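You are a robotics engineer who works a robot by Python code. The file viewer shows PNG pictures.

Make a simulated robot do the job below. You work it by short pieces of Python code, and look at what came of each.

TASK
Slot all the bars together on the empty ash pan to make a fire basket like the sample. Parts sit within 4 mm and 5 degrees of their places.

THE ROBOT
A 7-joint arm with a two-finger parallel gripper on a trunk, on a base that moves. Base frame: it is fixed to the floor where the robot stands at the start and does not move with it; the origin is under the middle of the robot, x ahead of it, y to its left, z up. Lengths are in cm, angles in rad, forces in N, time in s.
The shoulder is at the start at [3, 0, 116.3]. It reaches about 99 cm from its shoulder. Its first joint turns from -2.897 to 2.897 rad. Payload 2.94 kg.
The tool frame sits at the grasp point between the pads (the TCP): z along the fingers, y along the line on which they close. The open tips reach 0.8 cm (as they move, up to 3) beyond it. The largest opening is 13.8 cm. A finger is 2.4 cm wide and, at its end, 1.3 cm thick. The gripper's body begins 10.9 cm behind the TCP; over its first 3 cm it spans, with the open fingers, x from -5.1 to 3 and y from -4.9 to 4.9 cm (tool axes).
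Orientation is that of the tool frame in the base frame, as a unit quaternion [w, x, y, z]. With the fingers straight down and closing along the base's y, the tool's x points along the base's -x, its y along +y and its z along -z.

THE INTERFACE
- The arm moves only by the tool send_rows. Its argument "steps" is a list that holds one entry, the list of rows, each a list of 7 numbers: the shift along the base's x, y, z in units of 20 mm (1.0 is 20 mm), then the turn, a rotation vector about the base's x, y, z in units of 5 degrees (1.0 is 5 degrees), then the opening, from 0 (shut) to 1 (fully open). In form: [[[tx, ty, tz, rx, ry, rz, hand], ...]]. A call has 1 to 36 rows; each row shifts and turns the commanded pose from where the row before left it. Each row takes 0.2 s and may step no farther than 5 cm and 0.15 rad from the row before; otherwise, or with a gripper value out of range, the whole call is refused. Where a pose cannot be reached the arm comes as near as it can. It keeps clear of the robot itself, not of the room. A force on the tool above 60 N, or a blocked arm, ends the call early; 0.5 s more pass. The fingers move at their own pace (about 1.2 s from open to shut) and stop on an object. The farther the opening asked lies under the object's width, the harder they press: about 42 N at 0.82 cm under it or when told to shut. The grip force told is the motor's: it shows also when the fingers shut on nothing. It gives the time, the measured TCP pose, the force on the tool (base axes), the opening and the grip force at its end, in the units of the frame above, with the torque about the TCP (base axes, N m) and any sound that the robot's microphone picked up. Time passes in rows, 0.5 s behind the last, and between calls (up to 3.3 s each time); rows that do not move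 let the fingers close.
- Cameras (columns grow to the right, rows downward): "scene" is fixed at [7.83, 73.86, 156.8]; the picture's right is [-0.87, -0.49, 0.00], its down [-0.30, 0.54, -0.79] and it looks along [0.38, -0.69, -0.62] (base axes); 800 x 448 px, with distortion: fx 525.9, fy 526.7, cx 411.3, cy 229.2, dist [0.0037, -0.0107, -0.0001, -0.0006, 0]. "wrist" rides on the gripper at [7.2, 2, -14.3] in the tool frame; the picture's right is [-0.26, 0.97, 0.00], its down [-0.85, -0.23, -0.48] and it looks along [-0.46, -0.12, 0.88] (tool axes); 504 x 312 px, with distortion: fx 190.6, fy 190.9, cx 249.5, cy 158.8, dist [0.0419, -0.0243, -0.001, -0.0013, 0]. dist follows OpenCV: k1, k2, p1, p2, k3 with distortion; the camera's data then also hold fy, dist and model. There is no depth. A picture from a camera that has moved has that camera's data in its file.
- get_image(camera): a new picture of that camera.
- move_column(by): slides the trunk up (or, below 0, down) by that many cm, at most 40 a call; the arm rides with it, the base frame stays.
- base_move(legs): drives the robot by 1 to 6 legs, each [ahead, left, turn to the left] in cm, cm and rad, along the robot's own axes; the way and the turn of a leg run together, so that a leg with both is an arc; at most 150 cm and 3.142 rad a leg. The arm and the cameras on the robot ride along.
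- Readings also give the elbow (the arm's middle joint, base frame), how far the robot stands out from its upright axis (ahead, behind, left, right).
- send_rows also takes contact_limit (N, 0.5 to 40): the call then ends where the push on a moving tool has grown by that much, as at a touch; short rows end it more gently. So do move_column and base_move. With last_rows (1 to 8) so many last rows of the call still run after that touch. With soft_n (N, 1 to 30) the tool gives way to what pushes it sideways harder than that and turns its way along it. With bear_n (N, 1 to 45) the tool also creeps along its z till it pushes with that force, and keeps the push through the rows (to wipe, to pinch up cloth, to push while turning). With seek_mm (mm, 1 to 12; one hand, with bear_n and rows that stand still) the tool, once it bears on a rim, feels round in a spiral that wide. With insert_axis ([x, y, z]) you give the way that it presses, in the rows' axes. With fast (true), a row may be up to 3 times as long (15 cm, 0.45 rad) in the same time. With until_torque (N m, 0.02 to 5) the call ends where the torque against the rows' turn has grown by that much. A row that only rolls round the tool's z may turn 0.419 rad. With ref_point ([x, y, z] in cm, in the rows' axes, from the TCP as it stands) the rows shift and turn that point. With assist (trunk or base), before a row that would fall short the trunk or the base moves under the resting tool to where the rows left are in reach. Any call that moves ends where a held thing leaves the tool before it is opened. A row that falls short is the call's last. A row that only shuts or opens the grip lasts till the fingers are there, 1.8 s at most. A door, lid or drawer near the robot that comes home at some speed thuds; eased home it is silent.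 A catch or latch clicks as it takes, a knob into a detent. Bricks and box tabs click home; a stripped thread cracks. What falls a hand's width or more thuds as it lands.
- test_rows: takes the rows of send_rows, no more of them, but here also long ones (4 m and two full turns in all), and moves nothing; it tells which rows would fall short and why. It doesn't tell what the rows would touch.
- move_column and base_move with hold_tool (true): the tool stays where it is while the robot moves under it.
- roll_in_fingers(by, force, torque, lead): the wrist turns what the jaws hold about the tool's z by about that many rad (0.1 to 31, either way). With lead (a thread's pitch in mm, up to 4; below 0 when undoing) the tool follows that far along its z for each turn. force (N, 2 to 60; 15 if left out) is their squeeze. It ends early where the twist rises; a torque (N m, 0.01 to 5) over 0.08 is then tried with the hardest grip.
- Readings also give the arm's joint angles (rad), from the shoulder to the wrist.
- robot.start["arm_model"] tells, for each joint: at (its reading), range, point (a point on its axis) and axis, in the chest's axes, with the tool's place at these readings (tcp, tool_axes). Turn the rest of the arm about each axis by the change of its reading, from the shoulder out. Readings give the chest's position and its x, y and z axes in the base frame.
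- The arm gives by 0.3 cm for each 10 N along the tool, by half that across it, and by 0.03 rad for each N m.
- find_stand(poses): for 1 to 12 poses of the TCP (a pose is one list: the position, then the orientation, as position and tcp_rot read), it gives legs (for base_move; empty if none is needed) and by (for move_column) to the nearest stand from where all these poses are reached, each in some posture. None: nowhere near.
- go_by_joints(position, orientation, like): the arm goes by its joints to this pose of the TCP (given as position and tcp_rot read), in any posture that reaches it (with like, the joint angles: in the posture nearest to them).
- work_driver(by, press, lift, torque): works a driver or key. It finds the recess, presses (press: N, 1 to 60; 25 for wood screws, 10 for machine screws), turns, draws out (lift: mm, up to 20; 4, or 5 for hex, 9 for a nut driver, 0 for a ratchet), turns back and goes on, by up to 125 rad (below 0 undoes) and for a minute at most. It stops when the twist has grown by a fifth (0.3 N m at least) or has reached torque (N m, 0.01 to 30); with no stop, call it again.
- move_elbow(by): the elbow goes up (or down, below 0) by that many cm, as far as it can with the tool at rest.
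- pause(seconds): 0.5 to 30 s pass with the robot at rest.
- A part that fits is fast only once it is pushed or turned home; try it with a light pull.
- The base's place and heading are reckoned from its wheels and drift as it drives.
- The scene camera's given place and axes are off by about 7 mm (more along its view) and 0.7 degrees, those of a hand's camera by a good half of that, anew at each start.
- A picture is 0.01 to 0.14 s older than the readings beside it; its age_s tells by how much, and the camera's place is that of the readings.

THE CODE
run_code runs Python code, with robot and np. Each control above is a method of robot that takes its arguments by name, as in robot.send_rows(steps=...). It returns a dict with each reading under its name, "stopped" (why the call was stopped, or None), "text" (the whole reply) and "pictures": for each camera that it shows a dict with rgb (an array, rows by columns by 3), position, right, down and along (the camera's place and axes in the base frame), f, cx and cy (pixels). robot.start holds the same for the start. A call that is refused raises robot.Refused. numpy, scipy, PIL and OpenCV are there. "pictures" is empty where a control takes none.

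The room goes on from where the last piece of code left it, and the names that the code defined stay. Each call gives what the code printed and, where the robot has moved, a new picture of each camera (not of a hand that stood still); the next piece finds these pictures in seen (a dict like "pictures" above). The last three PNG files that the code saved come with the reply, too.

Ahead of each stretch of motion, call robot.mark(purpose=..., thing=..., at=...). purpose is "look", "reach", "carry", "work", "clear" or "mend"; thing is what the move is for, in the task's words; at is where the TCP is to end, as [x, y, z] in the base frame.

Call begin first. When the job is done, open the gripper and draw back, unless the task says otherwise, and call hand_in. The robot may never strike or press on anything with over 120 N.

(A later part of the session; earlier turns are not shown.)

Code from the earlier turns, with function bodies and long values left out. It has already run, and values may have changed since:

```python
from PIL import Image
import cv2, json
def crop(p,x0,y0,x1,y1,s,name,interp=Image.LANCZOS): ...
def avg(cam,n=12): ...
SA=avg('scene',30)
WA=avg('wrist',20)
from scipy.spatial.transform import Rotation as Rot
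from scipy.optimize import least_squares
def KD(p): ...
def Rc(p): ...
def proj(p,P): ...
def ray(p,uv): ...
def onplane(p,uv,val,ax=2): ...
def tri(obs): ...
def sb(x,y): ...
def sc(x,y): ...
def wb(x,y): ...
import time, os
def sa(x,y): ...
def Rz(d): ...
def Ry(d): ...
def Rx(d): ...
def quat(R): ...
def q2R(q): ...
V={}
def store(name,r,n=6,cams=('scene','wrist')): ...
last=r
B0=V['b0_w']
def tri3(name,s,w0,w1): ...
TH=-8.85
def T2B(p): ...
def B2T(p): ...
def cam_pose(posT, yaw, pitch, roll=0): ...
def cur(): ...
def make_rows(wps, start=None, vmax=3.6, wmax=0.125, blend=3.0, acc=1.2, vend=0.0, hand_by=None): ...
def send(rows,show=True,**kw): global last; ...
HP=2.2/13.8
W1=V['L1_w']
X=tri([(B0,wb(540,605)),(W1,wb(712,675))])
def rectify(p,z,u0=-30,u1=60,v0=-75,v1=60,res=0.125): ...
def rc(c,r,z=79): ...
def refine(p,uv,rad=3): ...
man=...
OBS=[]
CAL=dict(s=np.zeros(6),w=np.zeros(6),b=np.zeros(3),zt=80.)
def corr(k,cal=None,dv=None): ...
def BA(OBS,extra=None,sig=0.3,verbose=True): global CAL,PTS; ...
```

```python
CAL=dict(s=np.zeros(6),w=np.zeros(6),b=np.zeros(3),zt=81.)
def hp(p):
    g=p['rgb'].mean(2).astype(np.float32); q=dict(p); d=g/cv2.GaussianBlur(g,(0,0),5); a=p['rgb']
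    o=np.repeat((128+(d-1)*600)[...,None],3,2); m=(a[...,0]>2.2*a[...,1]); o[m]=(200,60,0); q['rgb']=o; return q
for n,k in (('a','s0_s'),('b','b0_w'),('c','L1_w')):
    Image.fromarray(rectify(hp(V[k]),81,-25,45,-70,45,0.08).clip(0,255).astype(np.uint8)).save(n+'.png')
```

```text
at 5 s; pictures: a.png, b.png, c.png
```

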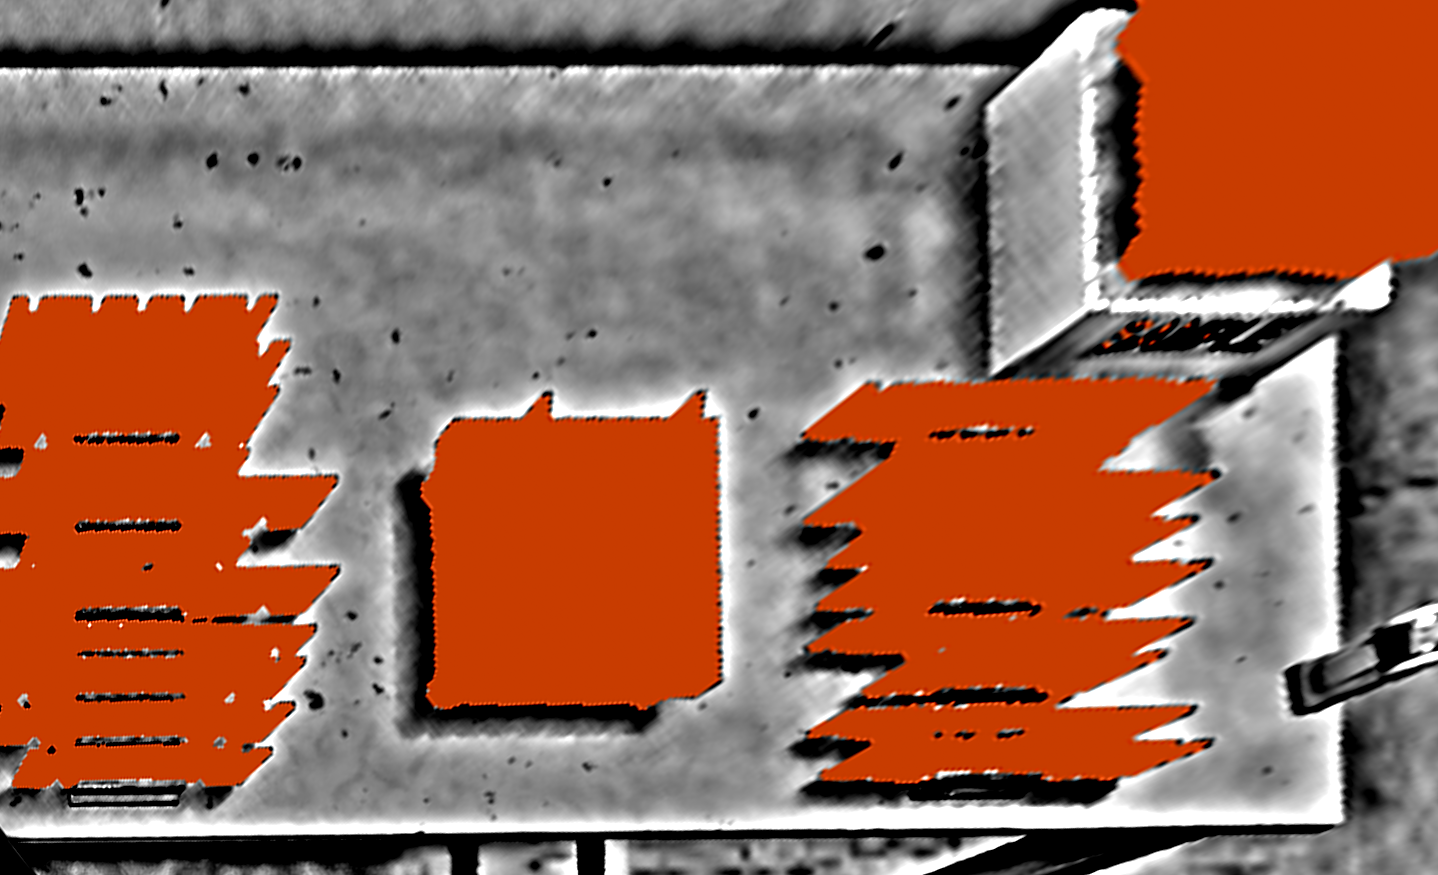

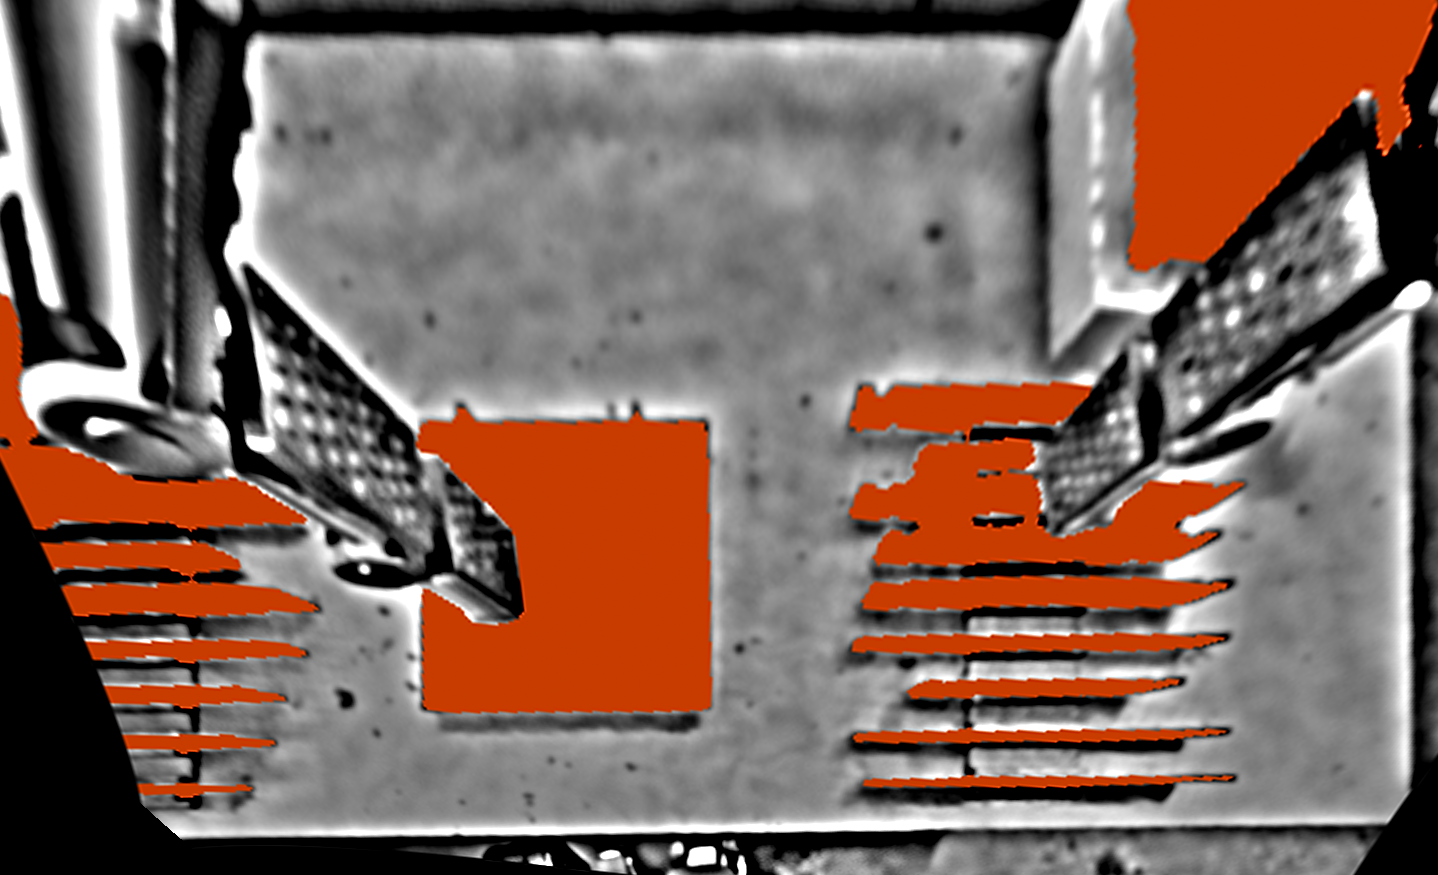

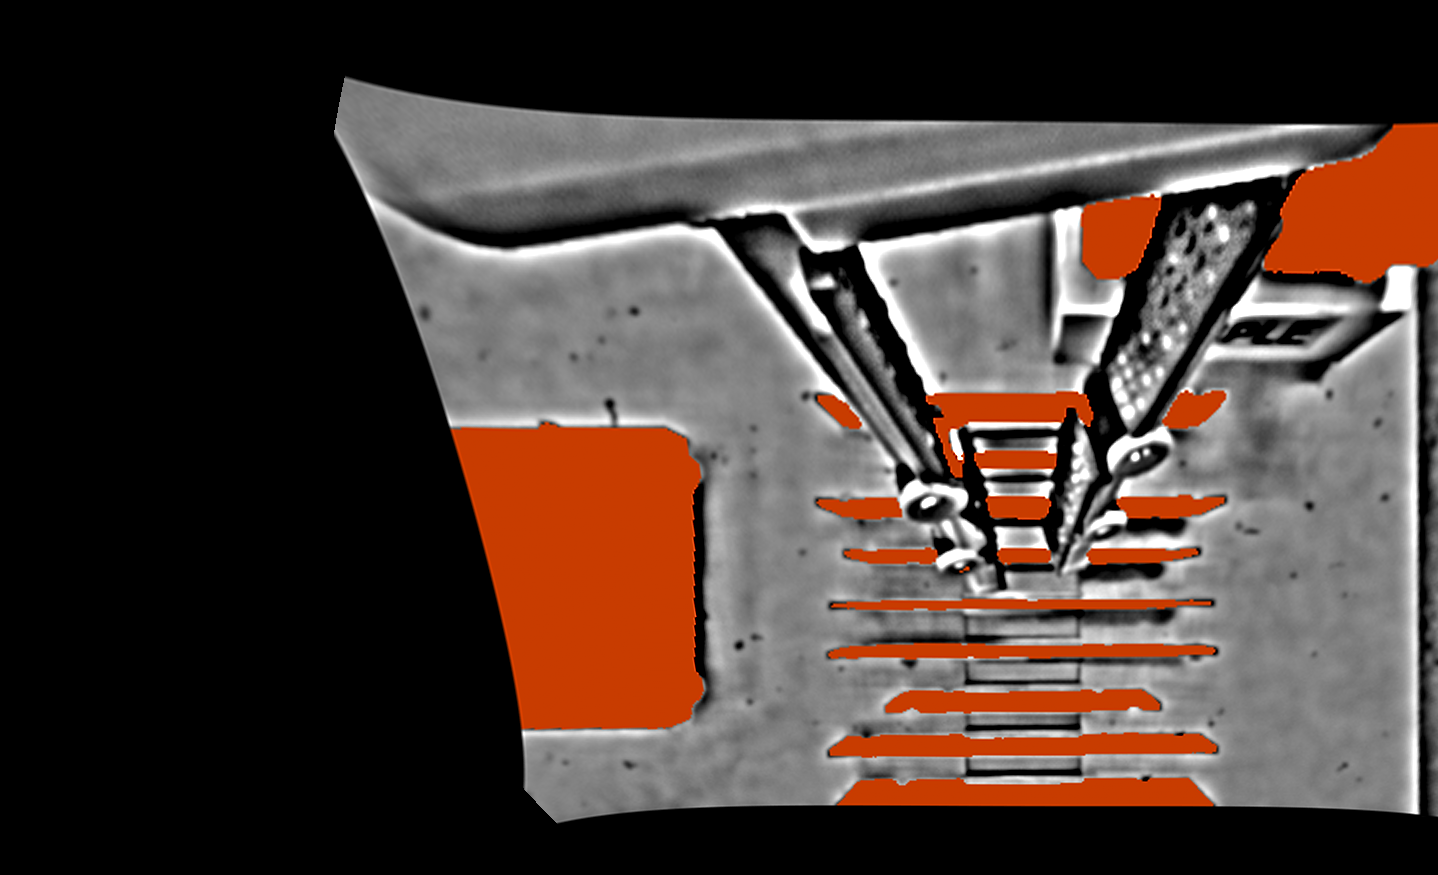

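```python
def rc2(c,r): return T2B([45-r*0.08,45-c*0.08,81])
man={'s0_s':{1:(875,252),2:(895,160),3:(607,182),4:(753,413),5:(395,336),6:(315,699),7:(352,615),8:(592,333),9:(588,766),10:(833,305),11:(1291,517),12:(913,293),13:(378,660),14:(253,158),15:(512,761),16:(1267,770),17:(751,563),18:(952,102),19:(451,376),20:(316,301)},
     'b0_w':{1:(934,233),2:(956,135),3:(654,158),4:(806,401),5:(431,320),6:(346,699),7:(384,611),8:(636,317),9:(631,767),10:(891,289),11:(1304,510),13:(412,659),14:(281,133),15:(551,760),21:(740,648),22:(907,662),23:(1375,500),24:(376,732),18:(1015,77),20:(346,281)},
     'L1_w':{4:(806,396),5:(424,314),8:(634,311),9:(629,765),10:(892,282),11:(1310,506),12:(973,269),21:(739,645),22:(909,661),23:(1385,498),16:(1343,767),17:(803,552),19:(484,356),25:(573,357)}}
man['s0_s'][25]=(536,375); del man['s0_s'][11]
OBS=[]
for k,d in man.items():
    for i,cr in d.items():
        uv0=proj(V[k],rc2(*cr))[0]; uv,s=refine(V[k],uv0,1); OBS.append((k,i,uv if np.linalg.norm(uv-uv0)<1 else uv0))
OBS=[o for o in OBS if sum(q[1]==o[1] for q in OBS)>1]
BA(OBS)
for k,i,uv in OBS:
    e=proj(corr(k),PTS[i])[0]-uv
    if np.abs(e).max()>0.6: print(k,i,e)
```

```text
{'s': array([ 0.605, -0.731, -0.72 ,  0.404,  0.351, -0.015]), 'w': array([ 0.161,  0.39 ,  1.276,  0.155, -0.404, -0.065]), 'b': array([ 0., -0., -0.]), 'zt': np.float64(79.94727192774396)} 
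sd [0.509 0.314 0.474 0.107 0.198 0.154 0.381 0.282 0.316 0.118 0.115 0.215 0.4   0.4   0.3   0.335]
L1_w 14 [0.172 0.134] 0.5603900378693538
b0_w 19 [0.158 0.195] 0.36670858149611263
s0_s 20 [0.191 0.226] 0.5664636864117369
at 5 s; pictures: none, as the robot has not moved
```

```python
cS,cB,c1,c0=corr('s0_s'),corr('b0_w'),corr('L1_w'),corr('s0_w')
def tt(n,o): X=tri(o); print(n,B2T(X[0]),X[1])
tt('blockFLtop',[(cS,sa(578,862)),(cB,wb(512,645)),(c1,wb(708,735))])
tt('blockFRtop',[(cS,sa(835,700)),(c1,wb(252,740))])
tt('blockBLtop',[(cS,sa(213,738)),(cB,wb(578,808))])
tt('pan FR',[(cS,sb(366,382)),(cB,wb(826,533))])
tt('pan NR',[(cS,sb(720,541)),(cB,wb(805,258))])
tt('spikeR',[(cS,sb(318,376)),(cB,wb(891,543))])
tt('spikeL',[(cS,sb(146,494)),(cB,wb(1053,527))])
tt('Rfar L',[(cS,sb(470,262)),(cB,wb(696,570)),(c1,wb(1033,633))])
def onT(p,uv,val,ax):
    d=ray(p,uv)@Rz(TH); pT=B2T(p['position']); return pT+d*((val-pT[ax])/d[:,ax])[:,None]
for u in (15,17,19): print(onT(cS,sa(923,238),u,0),onT(cS,sa(120,300),56-u,0))
crop(WA,320,100,390,170,12,'a.png',Image.BICUBIC); crop(WA,120,145,190,215,12,'b.png',Image.BICUBIC)
for p in (B0,cB):
    print(proj(p,B0['tcp']+np.array([[1.2,6.9,.8],[-1.2,6.9,.8],[1.2,-6.9,.8],[-1.2,-6.9,.8]])@B0['R'].T))
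```

```text
blockFLtop [ 16.105 -39.088  86.46 ] [array([ 0.4, -0.1]), array([ 0.6, -0.4]), array([-0.4,  0.9])]
blockFRtop [ 16.441 -61.847  86.   ] [array([0.1, 0.1]), array([0.1, 0.3])]
blockBLtop [ 39.959 -39.867  85.43 ] [array([-0.2, -0.5]), array([ 0.1, -0.7])]
pan FR [  9.469 -12.128  84.13 ] [array([0.2, 0.2]), array([0.1, 0.3])]
pan NR [-11.386 -12.41   84.07 ] [array([0.4, 0.1]), array([0.3, 0.5])]
spikeR [ 8.599 -7.648 87.33 ] [array([0., 0.]), array([-0.,  0.])]
spikeL [ 8.554  4.014 87.26 ] [array([0.2, 0.2]), array([0.1, 0.3])]
Rfar L [ 11.299 -22.844  85.08 ] [array([0.5, 0.2]), array([0.4, 0.3]), array([-0.2,  0.3])]
[[ 15.    -64.208 109.242]] [[ 41.    -36.428 108.238]]
[[ 17.    -67.697 107.964]] [[ 39.    -34.372 109.21 ]]
[[ 19.    -71.186 106.685]] [[ 37.    -32.317 110.182]]
[[328.37  120.576]
 [330.302 146.704]
 [172.228 159.728]
 [183.513 181.026]]
[[334.991 112.324]
 [336.717 141.366]
 [165.645 155.535]
 [178.218 178.704]]
at 5 s; pictures: a.png, b.png
```

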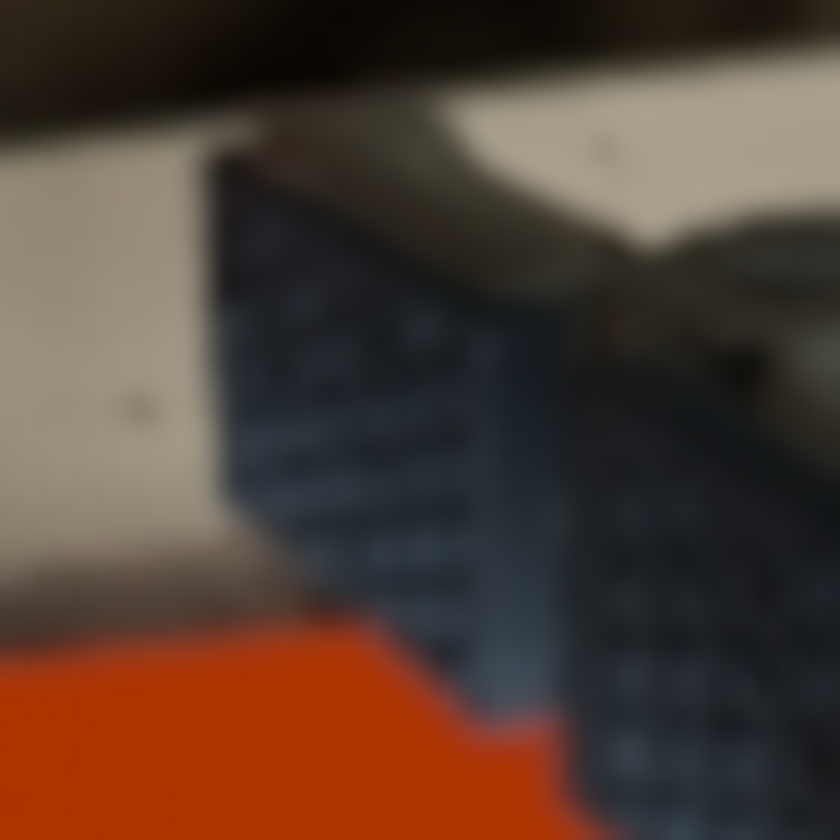

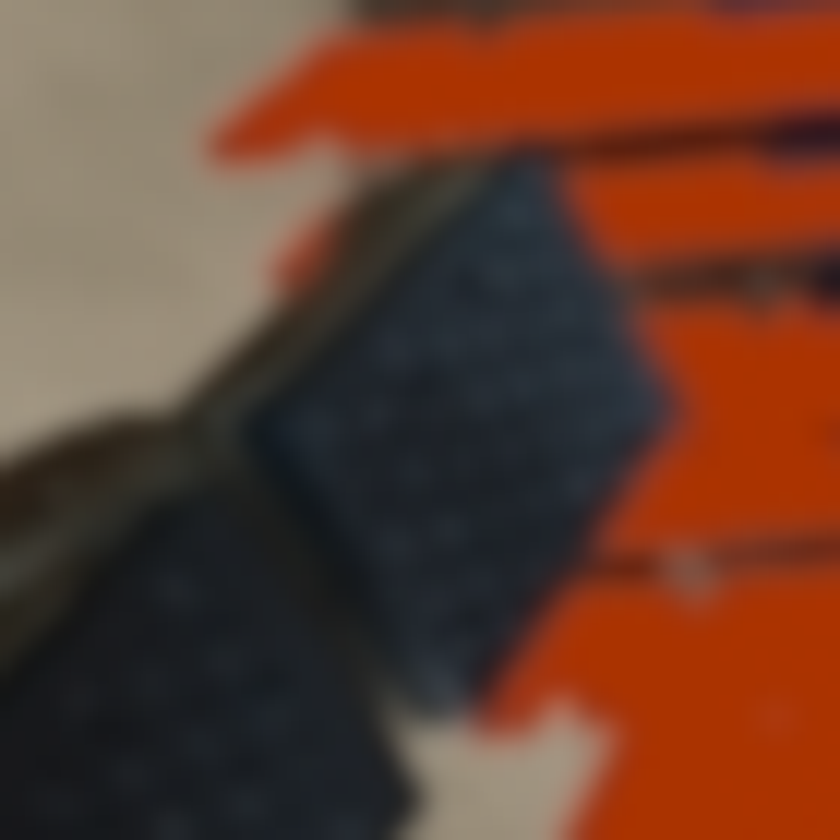

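```python
FING=[([1.2,6.9,.8],(336.3,112.3)),([-1.2,6.9,.8],(338.0,141.0)),([1.2,-6.9,.8],(164.3,156.8)),([-1.2,-6.9,.8],(176.3,178.8))]
def fing(cal):
    p=corr('b0_w',cal); return ((proj(p,B0['tcp']+np.array([f[0] for f in FING])@B0['R'].T)-np.array([f[1] for f in FING]))/0.8).ravel()
BA(OBS,fing); print(fing(CAL))
L2=cam_pose([-14,-50.7,100],0,3)
rows=make_rows([(L2[0],L2[1],HP)]); print(len(rows),robot.test_rows(steps=[rows])['text'])
robot.mark(purpose='look',thing='sample fire basket',at=list(map(float,L2[0])))
send(rows); store('L2',last)
def show(k,name='a.png',s=3,flip=True):
    a=V[k]['rgb']; a=a[::-1,::-1] if flip else a
    crop(a,0,0,a.shape[1],a.shape[0],s,name,Image.BICUBIC)
show('L2_w')
```

```text
{'s': array([ 0.294, -0.595, -0.538,  0.395,  0.468,  0.076]), 'w': array([ 0.185,  0.356,  1.508,  0.185, -0.44 ,  0.069]), 'b': array([ 0.,  0., -0.]), 'zt': np.float64(79.72327468377901)} 
sd [0.285 0.247 0.273 0.104 0.117 0.099 0.044 0.054 0.076 0.103 0.076 0.118 0.4   0.4   0.3   0.088]
L1_w 14 [0.176 0.13 ] 0.575110423086926
b0_w 19 [0.165 0.201] 0.3890308356440073
s0_s 20 [0.184 0.227] 0.5757352584255955
[-0.248 -0.511 -0.186  0.508 -0.096 -0.76   1.021  1.033]
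15 every row is in reach
{'stopped': None, 'time_s': 8.5, 'position': [51.36, -53.69, 100.94], 'tcp_rot': [0.522, -0.048, 0.844, -0.113], 'contact_force': [0.5, -1.0, -1.6], 'torque': [-0.02, 0.02, 0.02], 'opening': 2.21, 'finger_force': 0.1, 'joint angles': [1.834, 0.96, 0.55, 1.553, 1.065, 0.775, -2.489]} []
at 9 s; pictures: scene, wrist, a.png
```

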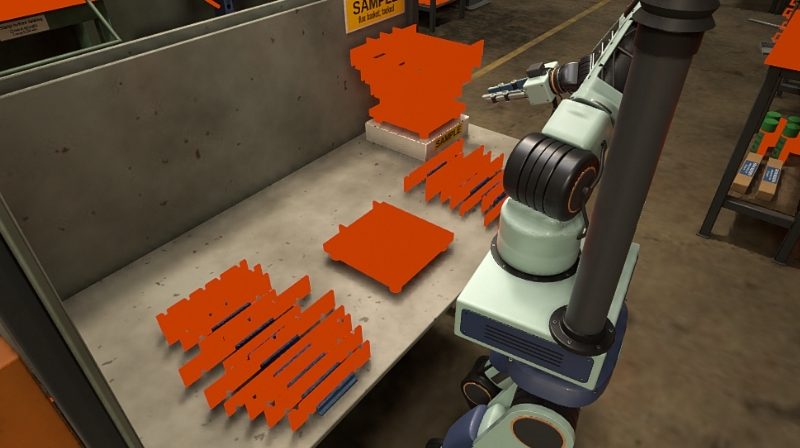

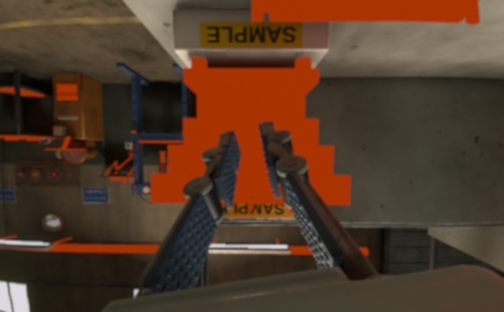

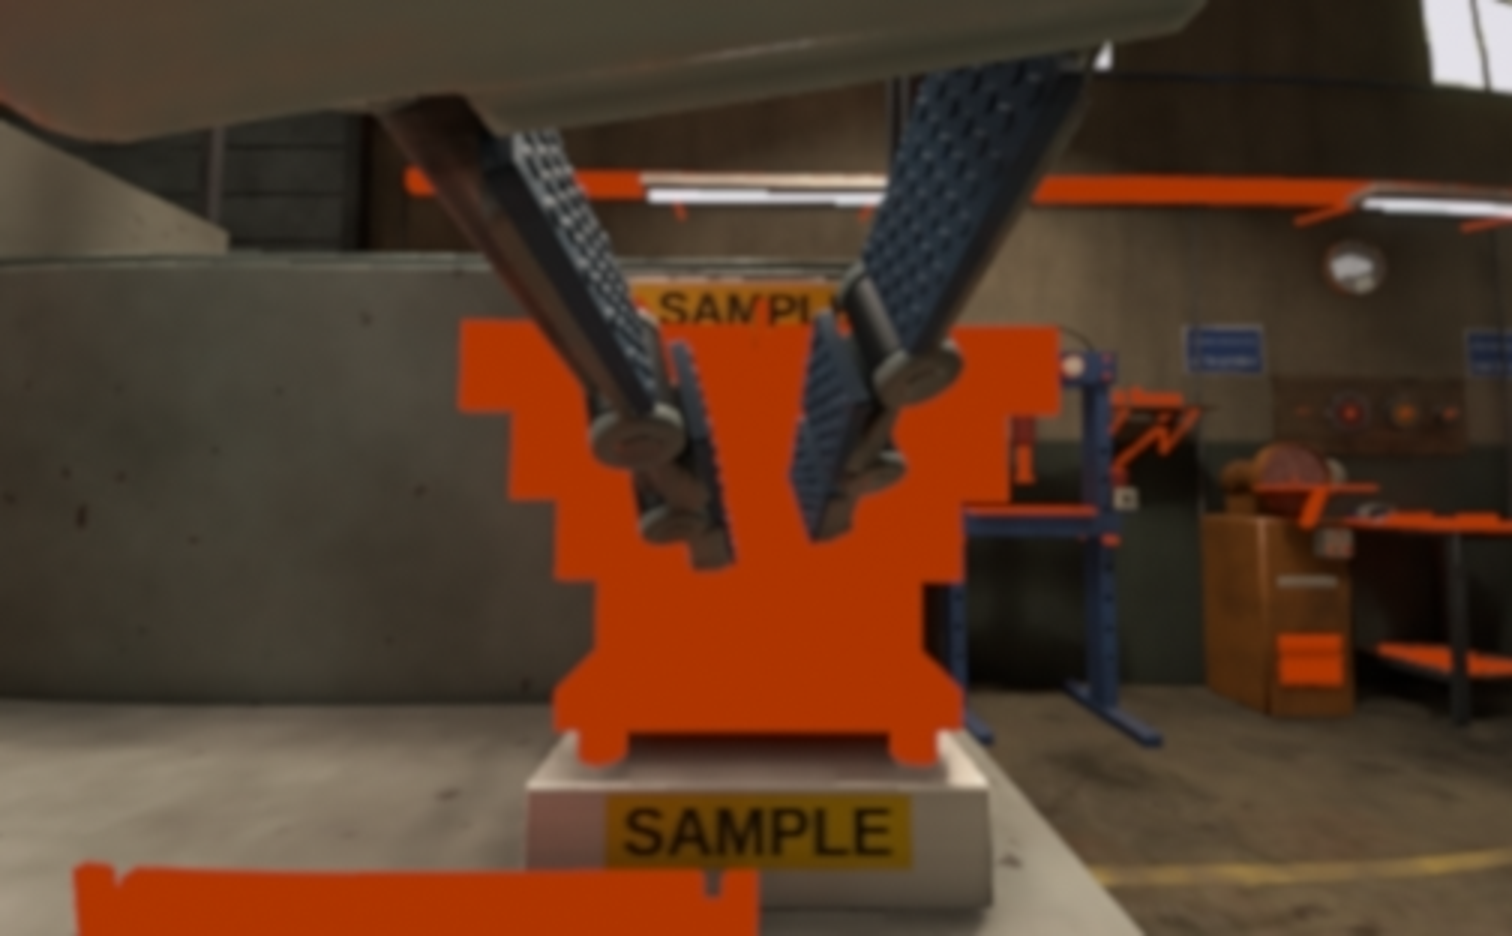

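```python
Wp=cam_pose([-8,-20,102],-25,0)
L3=cam_pose([27.8,-8,100],-68,3)
print(B2T(Wp[0]),B2T(L3[0]))
rows=make_rows([(Wp[0],Wp[1],HP),(L3[0],L3[1],HP)],blend=10); print(len(rows),robot.test_rows(steps=[rows])['text'])
print(B2T(np.array(last['position'])+np.cumsum(np.array(rows)[:,:3],0)*2))
```

```text
[  6.723 -26.825 101.899] [ 33.907 -23.017 100.749]
18 every row is in reach
[[  2.392 -49.541 100.985]
 [  2.818 -47.308 101.075]
 [  3.457 -43.959 101.21 ]
 [  4.095 -40.61  101.345]
 [  4.734 -37.26  101.479]
 [  5.382 -33.921 101.613]
 [  6.225 -30.787 101.727]
 [  7.69  -28.306 101.778]
 [ 10.044 -26.758 101.739]
 [ 13.111 -25.961 101.628]
 [ 16.462 -25.461 101.487]
 [ 19.838 -24.988 101.344]
 [ 23.215 -24.515 101.201]
 [ 26.591 -24.042 101.059]
 [ 29.686 -23.608 100.928]
 [ 31.937 -23.293 100.832]
 [ 33.344 -23.096 100.773]
 [ 33.907 -23.017 100.749]]
at 9 s; pictures: scene, wrist
```

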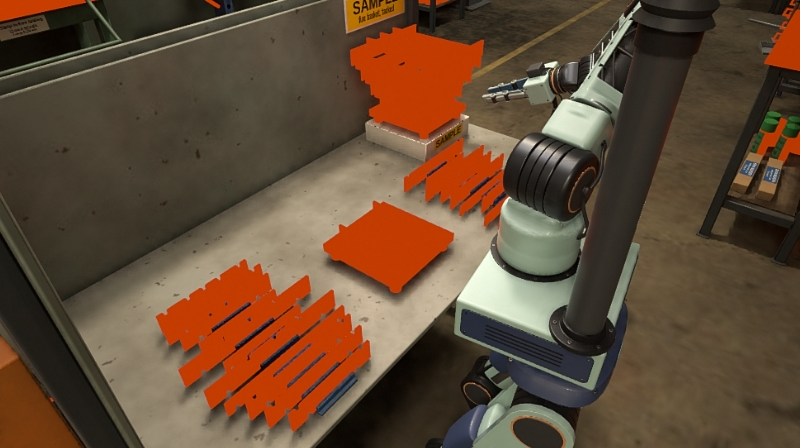

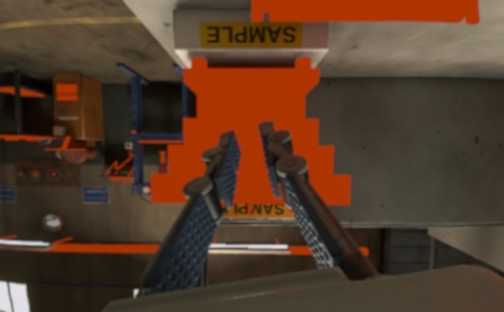

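```python
L3=cam_pose([26,-9,100],-82,3)
rows=make_rows([(Wp[0],Wp[1],HP),(L3[0],L3[1],HP)],blend=10); t=robot.test_rows(steps=[rows])['text']; print(len(rows),t,B2T(L3[0]))
if 'every row' in t:
    robot.mark(purpose='look',thing='sample fire basket',at=list(map(float,L3[0])))
    send(rows); store('L3',last); show('L3_w')
```

```text
18 every row is in reach [ 28.292 -25.048 100.749]
{'stopped': None, 'time_s': 15.2, 'position': [80.95, -32.56, 100.65], 'tcp_rot': [0.325, 0.517, 0.668, -0.426], 'contact_force': [0.1, 0.3, 0.4], 'torque': [-0.01, -0.01, 0.01], 'opening': 2.21, 'finger_force': 0.1, 'joint angles': [0.637, 1.182, 0.791, 1.251, 1.22, -1.566, -1.25]} []
at 15 s; pictures: scene, wrist, a.png
```

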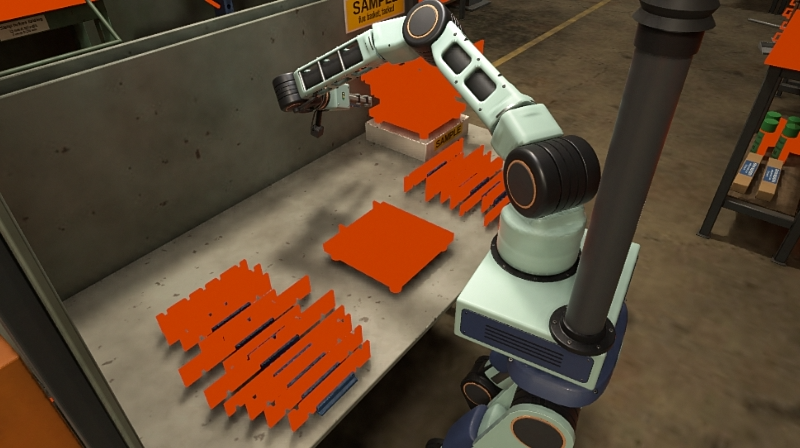

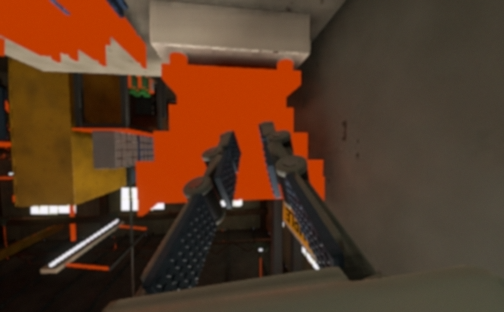

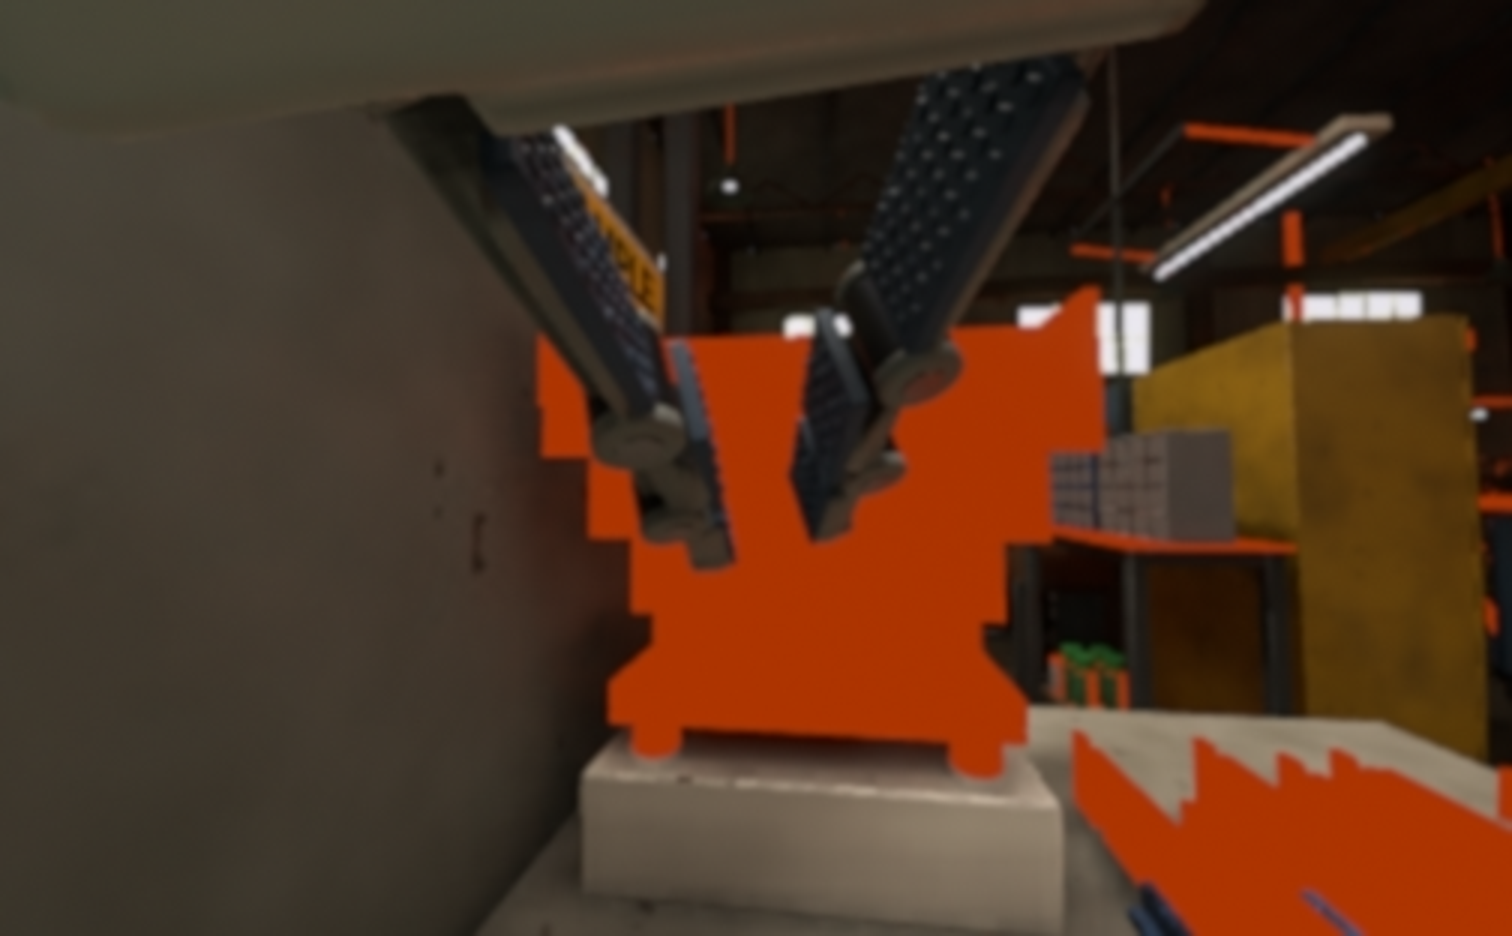

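```python
a=V['L2_w']['rgb'][::-1,::-1]
crop(a,220,280,270,312,20,'a.png',Image.BICUBIC)
crop(a,15,280,65,312,20,'b.png',Image.BICUBIC)
crop(a,195,85,300,125,12,'c.png',Image.BICUBIC)
def fl(x,y): return (503-(x/3-.5),311-(y/3-.5))
c2,c3=corr('L2_w'),corr('L3_w')
print('far R bar',onT(c2,[fl(75,866),fl(122,888),fl(713,895),fl(760,869)],11.3,0))
for u,pts in ((16.3,[(461,320),(458,411),(1060,328),(1060,415)]),(18.3,[(509,499),(1009,503)]),(20.2,[(555,580),(964,583)]),(22,[(595,650),(924,650)]),(17.4,[(553,690),(553,730),(963,690),(963,731)])):
    print(u,onT(c2,[fl(*q) for q in pts],u,0))
for v,pts in ((-40,[(541,458),(1105,451),(537,335)]),(-42,[(588,539),(1053,543)]),(-44,[(631,613),(1007,623)]),(-45,[(652,645),(982,650)]),(-40.2,[(608,683),(608,722),(1027,703),(1027,744)]),(-35,[(1100,287)])):
    print(v,onT(c3,[fl(*q) for q in pts],v,1))
```

```text
far R bar [[ 11.3   -22.826  85.163]
 [ 11.3   -25.005  84.457]
 [ 11.3   -48.737  84.524]
 [ 11.3   -50.585  85.494]]
16.3 [[ 16.3   -35.525 108.828]
 [ 16.3   -35.492 104.246]
 [ 16.3   -65.638 108.542]
 [ 16.3   -65.557 104.148]]
18.3 [[ 18.3   -37.246  99.828]
 [ 18.3   -63.822  99.691]]
20.2 [[ 20.2   -39.101  95.268]
 [ 20.2   -62.044  95.154]]
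22 [[ 22.    -40.911  90.919]
 [ 22.    -60.258  90.954]]
17.4 [[ 17.4   -40.125  90.247]
 [ 17.4   -40.18   88.294]
 [ 17.4   -60.883  90.278]
 [ 17.4   -60.835  88.271]]
-40 [[ 42.39  -40.    101.919]
 [ 13.731 -40.    101.904]
 [ 42.716 -40.    108.722]]
-42 [[ 40.558 -42.     97.356]
 [ 15.49  -42.     97.349]]
-44 [[ 38.705 -44.     92.8  ]
 [ 17.304 -44.     92.815]]
-45 [[ 37.723 -45.     90.689]
 [ 18.421 -45.     91.057]]
-40.2 [[ 38.509 -40.2    89.997]
 [ 38.479 -40.2    88.012]
 [ 17.548 -40.2    89.948]
 [ 17.621 -40.2    88.059]]
-35 [[ 15.834 -35.    108.192]]
at 15 s; pictures: a.png, b.png, c.png
```

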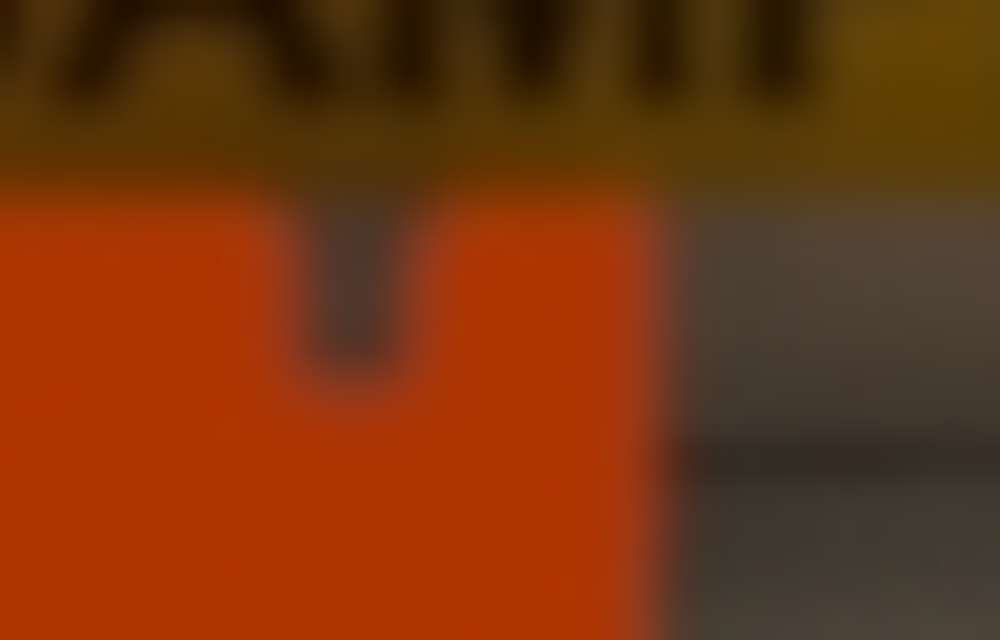

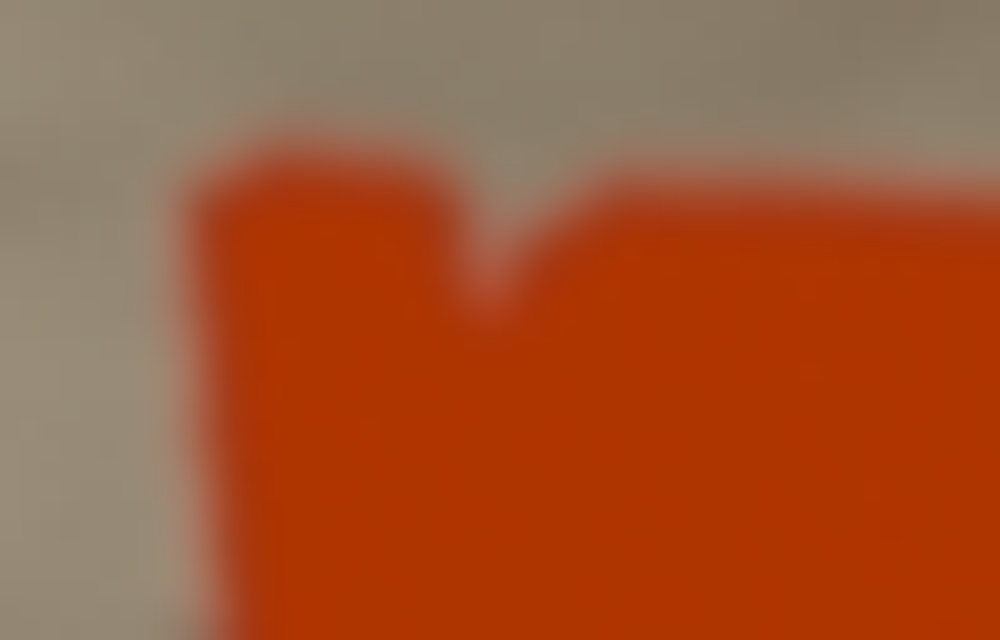

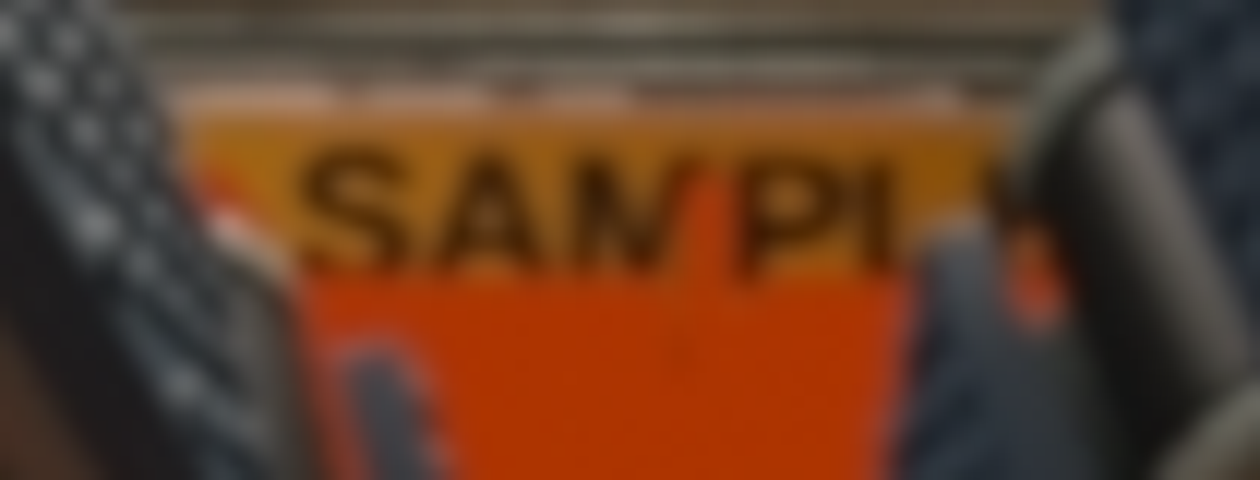

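```python
def alpha(p):
    if 'alpha' in p: return p['alpha']
    a=p['rgb'].astype(np.float32); c=a[...,0]-1.07*a[...,1]
    m=((a[...,0]>140)&(a[...,2]<8)&(np.abs(a[...,1]/np.maximum(a[...,0],1)-0.302)<0.02)).astype(np.uint8)
    m=cv2.erode(m,np.ones((3,3),np.uint8)).astype(np.float32)
    g=(c*m).sum()/max(m.sum(),1)
    loc=(cv2.GaussianBlur(c*m,(0,0),20)+1e-3*g)/(cv2.GaussianBlur(m,(0,0),20)+1e-3)
    p['alpha']=np.clip(c/loc,-0.05,1.05); return p['alpha']
for k in V: alpha(V[k])
cS,cB,c1,c0=corr('s0_s'),corr('b0_w'),corr('L1_w'),corr('s0_w')
print('right rack from L1 (top ends)')
for a_,b_ in (((431,100),(1067,91)),((530,179),(969,171)),((452,271),(1050,262)),((465,351),(1040,344)),((493,431),(1011,425)),((464,504),(1043,497)),((477,640),(1033,634))):
    q=onT(c1,[wb(*a_),wb(*b_)],85.2,2); print(q[:,:2].ravel(),'len',q[1,1]-q[0,1],'c',q[:,1].mean())
print('left rack scene tops (right ends)')
for q in ((522,70),(598,93),(637,140),(672,222),(838,150),(790,298),(963,224),(1012,300),(1046,345),(1102,400),(1140,475)):
    print(onT(cS,sc(*q),85.2,2))
print('left ends top')
for q in ((78,358),(190,625),(412,585),(318,735),(418,795),(738,845)): print(onT(cS,sc(*q),85.2,2))
print('left ends bottom')
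for q in ((150,505),(228,535),(232,715),(357,823),(447,860),(560,880),(652,917),(768,937),(1153,560),(855,228),(975,305)): print(onT(cS,sc(*q),80.7,2))
print('right rack scene tops')
for q in ((768,60),(768,135),(865,100),(902,130),(968,142),(1028,178),(1048,208),(1140,215),(1198,222)): print(onT(cS,sb(*q),85.2,2))
print('bottom left')
for q in ((475,340),(583,385),(657,395),(707,425),(755,457),(863,440),(877,510),(947,528)): print(onT(cS,sb(*q),80.7,2))
```

```text
right rack from L1 (top ends)
[-12.557 -49.746 -12.66  -23.903] len 25.8433099877857 c -36.82458791043843
[ -9.618 -46.005  -9.77  -27.637] len 18.367620437075068 c -36.8208443183744
[ -5.989 -49.7    -6.151 -23.907] len 25.7925063162144 c -36.803604249877345
[ -2.628 -49.536  -2.739 -23.986] len 25.54951186283263 c -36.760961834795076
[  0.945 -48.671   0.836 -24.938] len 23.733103811373567 c -36.80467502473309
[  4.385 -50.364   4.226 -23.172] len 27.192222396777865 c -36.767786104601434
[ 11.312 -50.452  11.146 -23.02 ] len 27.43264492943806 c -36.73593021948173
left rack scene tops (right ends)
[[17.74 23.34 85.2 ]]
[[14.078 22.348 85.2  ]]
[[10.554 23.265 85.2  ]]
[[ 5.766 25.569 85.2  ]]
[[ 3.664 18.698 85.2  ]]
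[[-0.95  25.583 85.2  ]]
[[-3.333 18.685 85.2  ]]
[[-7.692 20.512 85.2  ]]
[[-10.293  21.428  85.2  ]]
[[-13.764  22.181  85.2  ]]
[[-17.184  23.985  85.2  ]]
left ends top
[[17.59  43.766 85.2  ]]
[[ 3.677 48.204 85.2  ]]
[[-0.81  42.663 85.2  ]]
[[-3.378 48.19  85.2  ]]
[[-7.753 47.605 85.2  ]]
[[-17.061  42.674  85.2  ]]
left ends bottom
[[13.647 44.706 80.7  ]]
[[10.134 43.764 80.7  ]]
[[ 3.209 48.241 80.7  ]]
[[-3.747 48.193 80.7  ]]
[[-7.235 47.238 80.7  ]]
[[-10.738  45.459  80.7  ]]
[[-14.129  44.515  80.7  ]]
[[-17.6    42.728  80.7  ]]
[[-17.482  23.926  80.7  ]]
[[ 3.617 18.497 80.7  ]]
[[-3.41  18.639 80.7  ]]
right rack scene tops
[[ 11.05  -50.517  85.2  ]]
[[  6.212 -43.064  85.2  ]]
[[  4.046 -49.854  85.2  ]]
[[  0.596 -48.147  85.2  ]]
[[ -2.999 -49.23   85.2  ]]
[[ -7.544 -47.775  85.2  ]]
[[ -9.919 -45.623  85.2  ]]
[[-14.14  -47.988  85.2  ]]
[[-16.902 -49.227  85.2  ]]
bottom left
[[ 10.644 -22.185  80.7  ]]
[[  3.701 -22.314  80.7  ]]
[[  0.181 -23.909  80.7  ]]
[[ -3.318 -23.288  80.7  ]]
[[ -6.725 -22.485  80.7  ]]
[[-10.206 -26.997  80.7  ]]
[[-13.755 -22.466  80.7  ]]
[[-17.142 -23.297  80.7  ]]
at 15 s; pictures: none, as the robot has not moved
```

```python
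PR=dict(a0=5.85,da=0.9,e=2.0,h=4.5,t=0.55,w=0.75,d=1.15,ch=0.15,pitch=2.26,
        gl=8.75,gh=3.4,gs=3.6,gd=1.15,tl=14.15,th=3.3,ts=5.0,td=1.15,gb=7.65,tb=12.15,
        Ru=-16.65,Rv=-36.8,Ry=0.,Rp=3.5,Rz=80.6,Lu=-17.3,Lv=33.4,Ly=0.,Lp=3.5,Lz=80.6,
        pu=-0.95,pv=-1.85,py=0.,pz=79.75,ps=10.5,pf=2.2,ph=4.3,fo=8.6,fr=1.2,rl=8.75+0.7,rz=7.5,z1=4.9,
        su=28.05,sv=-50.55,sy=0.,sz=85.8)
RT=['5','T','1','T','5','4','6','G','6']; LT=['1','3','4','T','7','G','7','G','2','3','2']
TYPE={**{'R%d'%i:t for i,t in enumerate(RT)},**{'L%d'%i:t for i,t in enumerate(LT)}}
for b in TYPE: PR[b+'u']=0.; PR[b+'v']=0.; PR[b+'y']=0.; PR[b+'l']=0.
def spec(tp,P):
    a=lambda k:P['a0']+P['da']*k
    if tp=='G': return P['gl'],P['gh'],[],[-P['gb'],P['gb']],P['d'],P['gd']
    if tp=='T': return P['tl'],P['th'],[],[-P['tb'],P['tb']],P['d'],P['td']
    if tp=='0': return P['rl'],P['rz']-P['pf']-0.5,[-a(1),a(1)],[],P['d'],P['d']
    k=int(tp); top=[-a(k+1),a(k+1)]
    if k==2: top=[-a(3),-P['gs'],0,P['gs'],a(3)]
    if k==7: top=[-P['ts'],0,P['ts']]
    return a(k+1)+P['e'],P['h'],top,[-a(k-1),a(k-1)],P['d'],P['d']
def pieces2d(tp,P):
    hl,h,top,bot,dt,db=spec(tp,P); w=P['w']/2; c=P['ch']; out=[]
    z0=db if bot else 0; z1=h-dt if top else h
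    out.append([(-hl,z0),(hl,z0),(hl,z1),(-hl,z1)])
    for sl,ze,zi,sg in ((top,h,z0,-1),(bot,0,z1,1)):
        if not sl: continue
        ed=[-hl]+[x for s in sl for x in (s-w,s+w)]+[hl]
        for i in range(0,len(ed),2):
            l,r=ed[i],ed[i+1]; cl=c if i>0 else 0; cr=c if i<len(ed)-2 else 0
            out.append([(l,zi),(l,ze+sg*cl*P.get('chz',1.)),(l+cl,ze),(r-cr,ze),(r,ze+sg*cr*P.get('chz',1.)),(r,zi)])
    return [np.array(o,float) for o in out]
def bar3d(tp,P,org,Rb):
    # bar frame: x along the bar, y across, z up; org = middle of the bottom edge (base frame)
    t=P['t']/2; out=[]
    for q in pieces2d(tp,P):
        n=len(q); X=np.c_[np.r_[q[:,0],q[:,0]],np.r_[np.full(n,-t),np.full(n,t)],np.r_[q[:,1],q[:,1]]]
        out.append(org+X@Rb.T)
    return out
def rackpose(b,P):
    s=b[0]; i=int(b[1:]); Q=Rz(P[s+'y']); c=np.array([P[s+'u'],P[s+'v'],P[s+'z']])+Q@np.array([i*P[s+'p']+P[b+'u'],P[b+'v'],0])
    return T2B(c),Rz(TH+P[s+'y']+P[b+'y']+90)@Rx(P[b+'l'])
def rackbar(b,P): return bar3d(TYPE[b],P,*rackpose(b,P))
def box(x0,x1,y0,y1,z0,z1): return np.array([[x,y,z] for x in (x0,x1) for y in (y0,y1) for z in (z0,z1)],float)
def panframe(P,s='p'): return T2B([P[s+'u'],P[s+'v'],P[s+'z']]),Rz(TH+P[s+'y'])
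def pan3d(P,s='p'):
    o,Q=panframe(P,s); out=[box(-P['ps'],P['ps'],-P['ps'],P['ps'],P['pf'],P['ph'])]
    an=np.linspace(0,2*np.pi,16,endpoint=False)
    for a in (-1,1):
        for b in (-1,1): out.append(np.array([[a*P['fo']+P['fr']*np.cos(t),b*P['fo']+P['fr']*np.sin(t),z] for t in an for z in (0,P['pf']+.5)]))
    out=[o+X@Q.T for X in out]
    for a in (-1,1): out+=bar3d('0',P,o+Q@np.array([0,a*P['a0'],P['pf']+0.5]),Q)
    return out
def place(slot,P,s='p'):
    # slot=(type, index): pose of that bar in the basket
    tp,j=slot; o,Q=panframe(P,s)
    if tp=='G': off=j*P['gs']; z=P['z1']+P['pitch']+P['h']-P['d']-P['gd']; alongv=True
    elif tp=='T': off=j*P['ts']; z=P['z1']+6*P['pitch']+P['h']-P['d']-P['td']; alongv=False
    else: k=int(tp); off=j*(P['a0']+P['da']*k); z=P['z1']+(k-1)*P['pitch']; alongv=k%2==1
    return (o+Q@np.array([off,0,z]),Q@Rz(90)) if alongv else (o+Q@np.array([0,off,z]),Q)
SLOTS=[(str(k),j) for k in range(1,8) for j in (-1,1)]+[(t,j) for t in 'GT' for j in (-1,0,1)]
def sample3d(P):
    out=pan3d(P,'s')
    for sl in SLOTS: out+=bar3d(sl[0],P,*place(sl,P,'s'))
    return out
SS=6
def raster(p,pcs,roi):
    x0,y0,x1,y1=roi; im=np.zeros(((y1-y0)*SS,(x1-x0)*SS),np.uint8); R=Rc(p); polys=[]
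    for X in pcs:
        q=(X-p['position'])@R.T
        if q[:,2].min()<1.0: continue
        n=(q[:,:2]/q[:,2:]).astype(np.float32); h=cv2.convexHull(n)[:,0].astype(float)
        if p['cam']=='wrist':
            h2=np.roll(h,-1,0); k=np.linspace(0,1,6,endpoint=False)[None,:,None]; h=(h[:,None]*(1-k)+h2[:,None]*k).reshape(-1,2)
        polys.append(h)
    if not polys: return im
    A=np.concatenate(polys); uv=proj(p,p['position']+np.c_[A,np.ones(len(A))]@np.linalg.inv(R).T)
    uv=np.round((((uv-[x0,y0])+0.5)*SS-0.5).clip(-2e4,2e4)*16).astype(np.int32); i=0
    for h in polys:
        cv2.fillPoly(im,[uv[i:i+len(h)]],255,cv2.LINE_8,4); i+=len(h)
    return im
SIG={'scene':0.75,'wrist':1.0}
def down(im,cam):
    a=cv2.resize(im,(im.shape[1]//SS,im.shape[0]//SS),interpolation=cv2.INTER_AREA).astype(np.float32)/255
    return cv2.GaussianBlur(a,(0,0),SIG[cam])
def overlay(k,pcs,roi,s,name,cam=None):
    p=cam or corr(k); im=raster(p,pcs,roi); x0,y0,x1,y1=roi
    a=cv2.resize(V[k]['rgb'][y0:y1,x0:x1].astype(np.float32),((x1-x0)*s,(y1-y0)*s),interpolation=cv2.INTER_CUBIC).clip(0,255).astype(np.uint8)
    m=cv2.resize(im,(a.shape[1],a.shape[0]),interpolation=cv2.INTER_LINEAR)>127
    e=m^(cv2.erode(m.astype(np.uint8),np.ones((3,3),np.uint8))>0); a[e]=(0,255,255)
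    if name: Image.fromarray(a).save(name)
    return a
def allp(P): return [x for b in TYPE for x in rackbar(b,P)]+pan3d(P)+sample3d(P)
t0=time.time(); pc=allp(PR); print(time.time()-t0)
overlay('s0_s',pc,(145,250,385,440),6,'a.png'); overlay('s0_s',pc,(315,15,560,300),5,'b.png'); overlay('L1_w',pc,(40,0,504,312),3,'c.png');print(time.time()-t0)
```

```text
0.03809356689453125
2.4502193927764893
at 15 s; pictures: a.png, b.png, c.png
```

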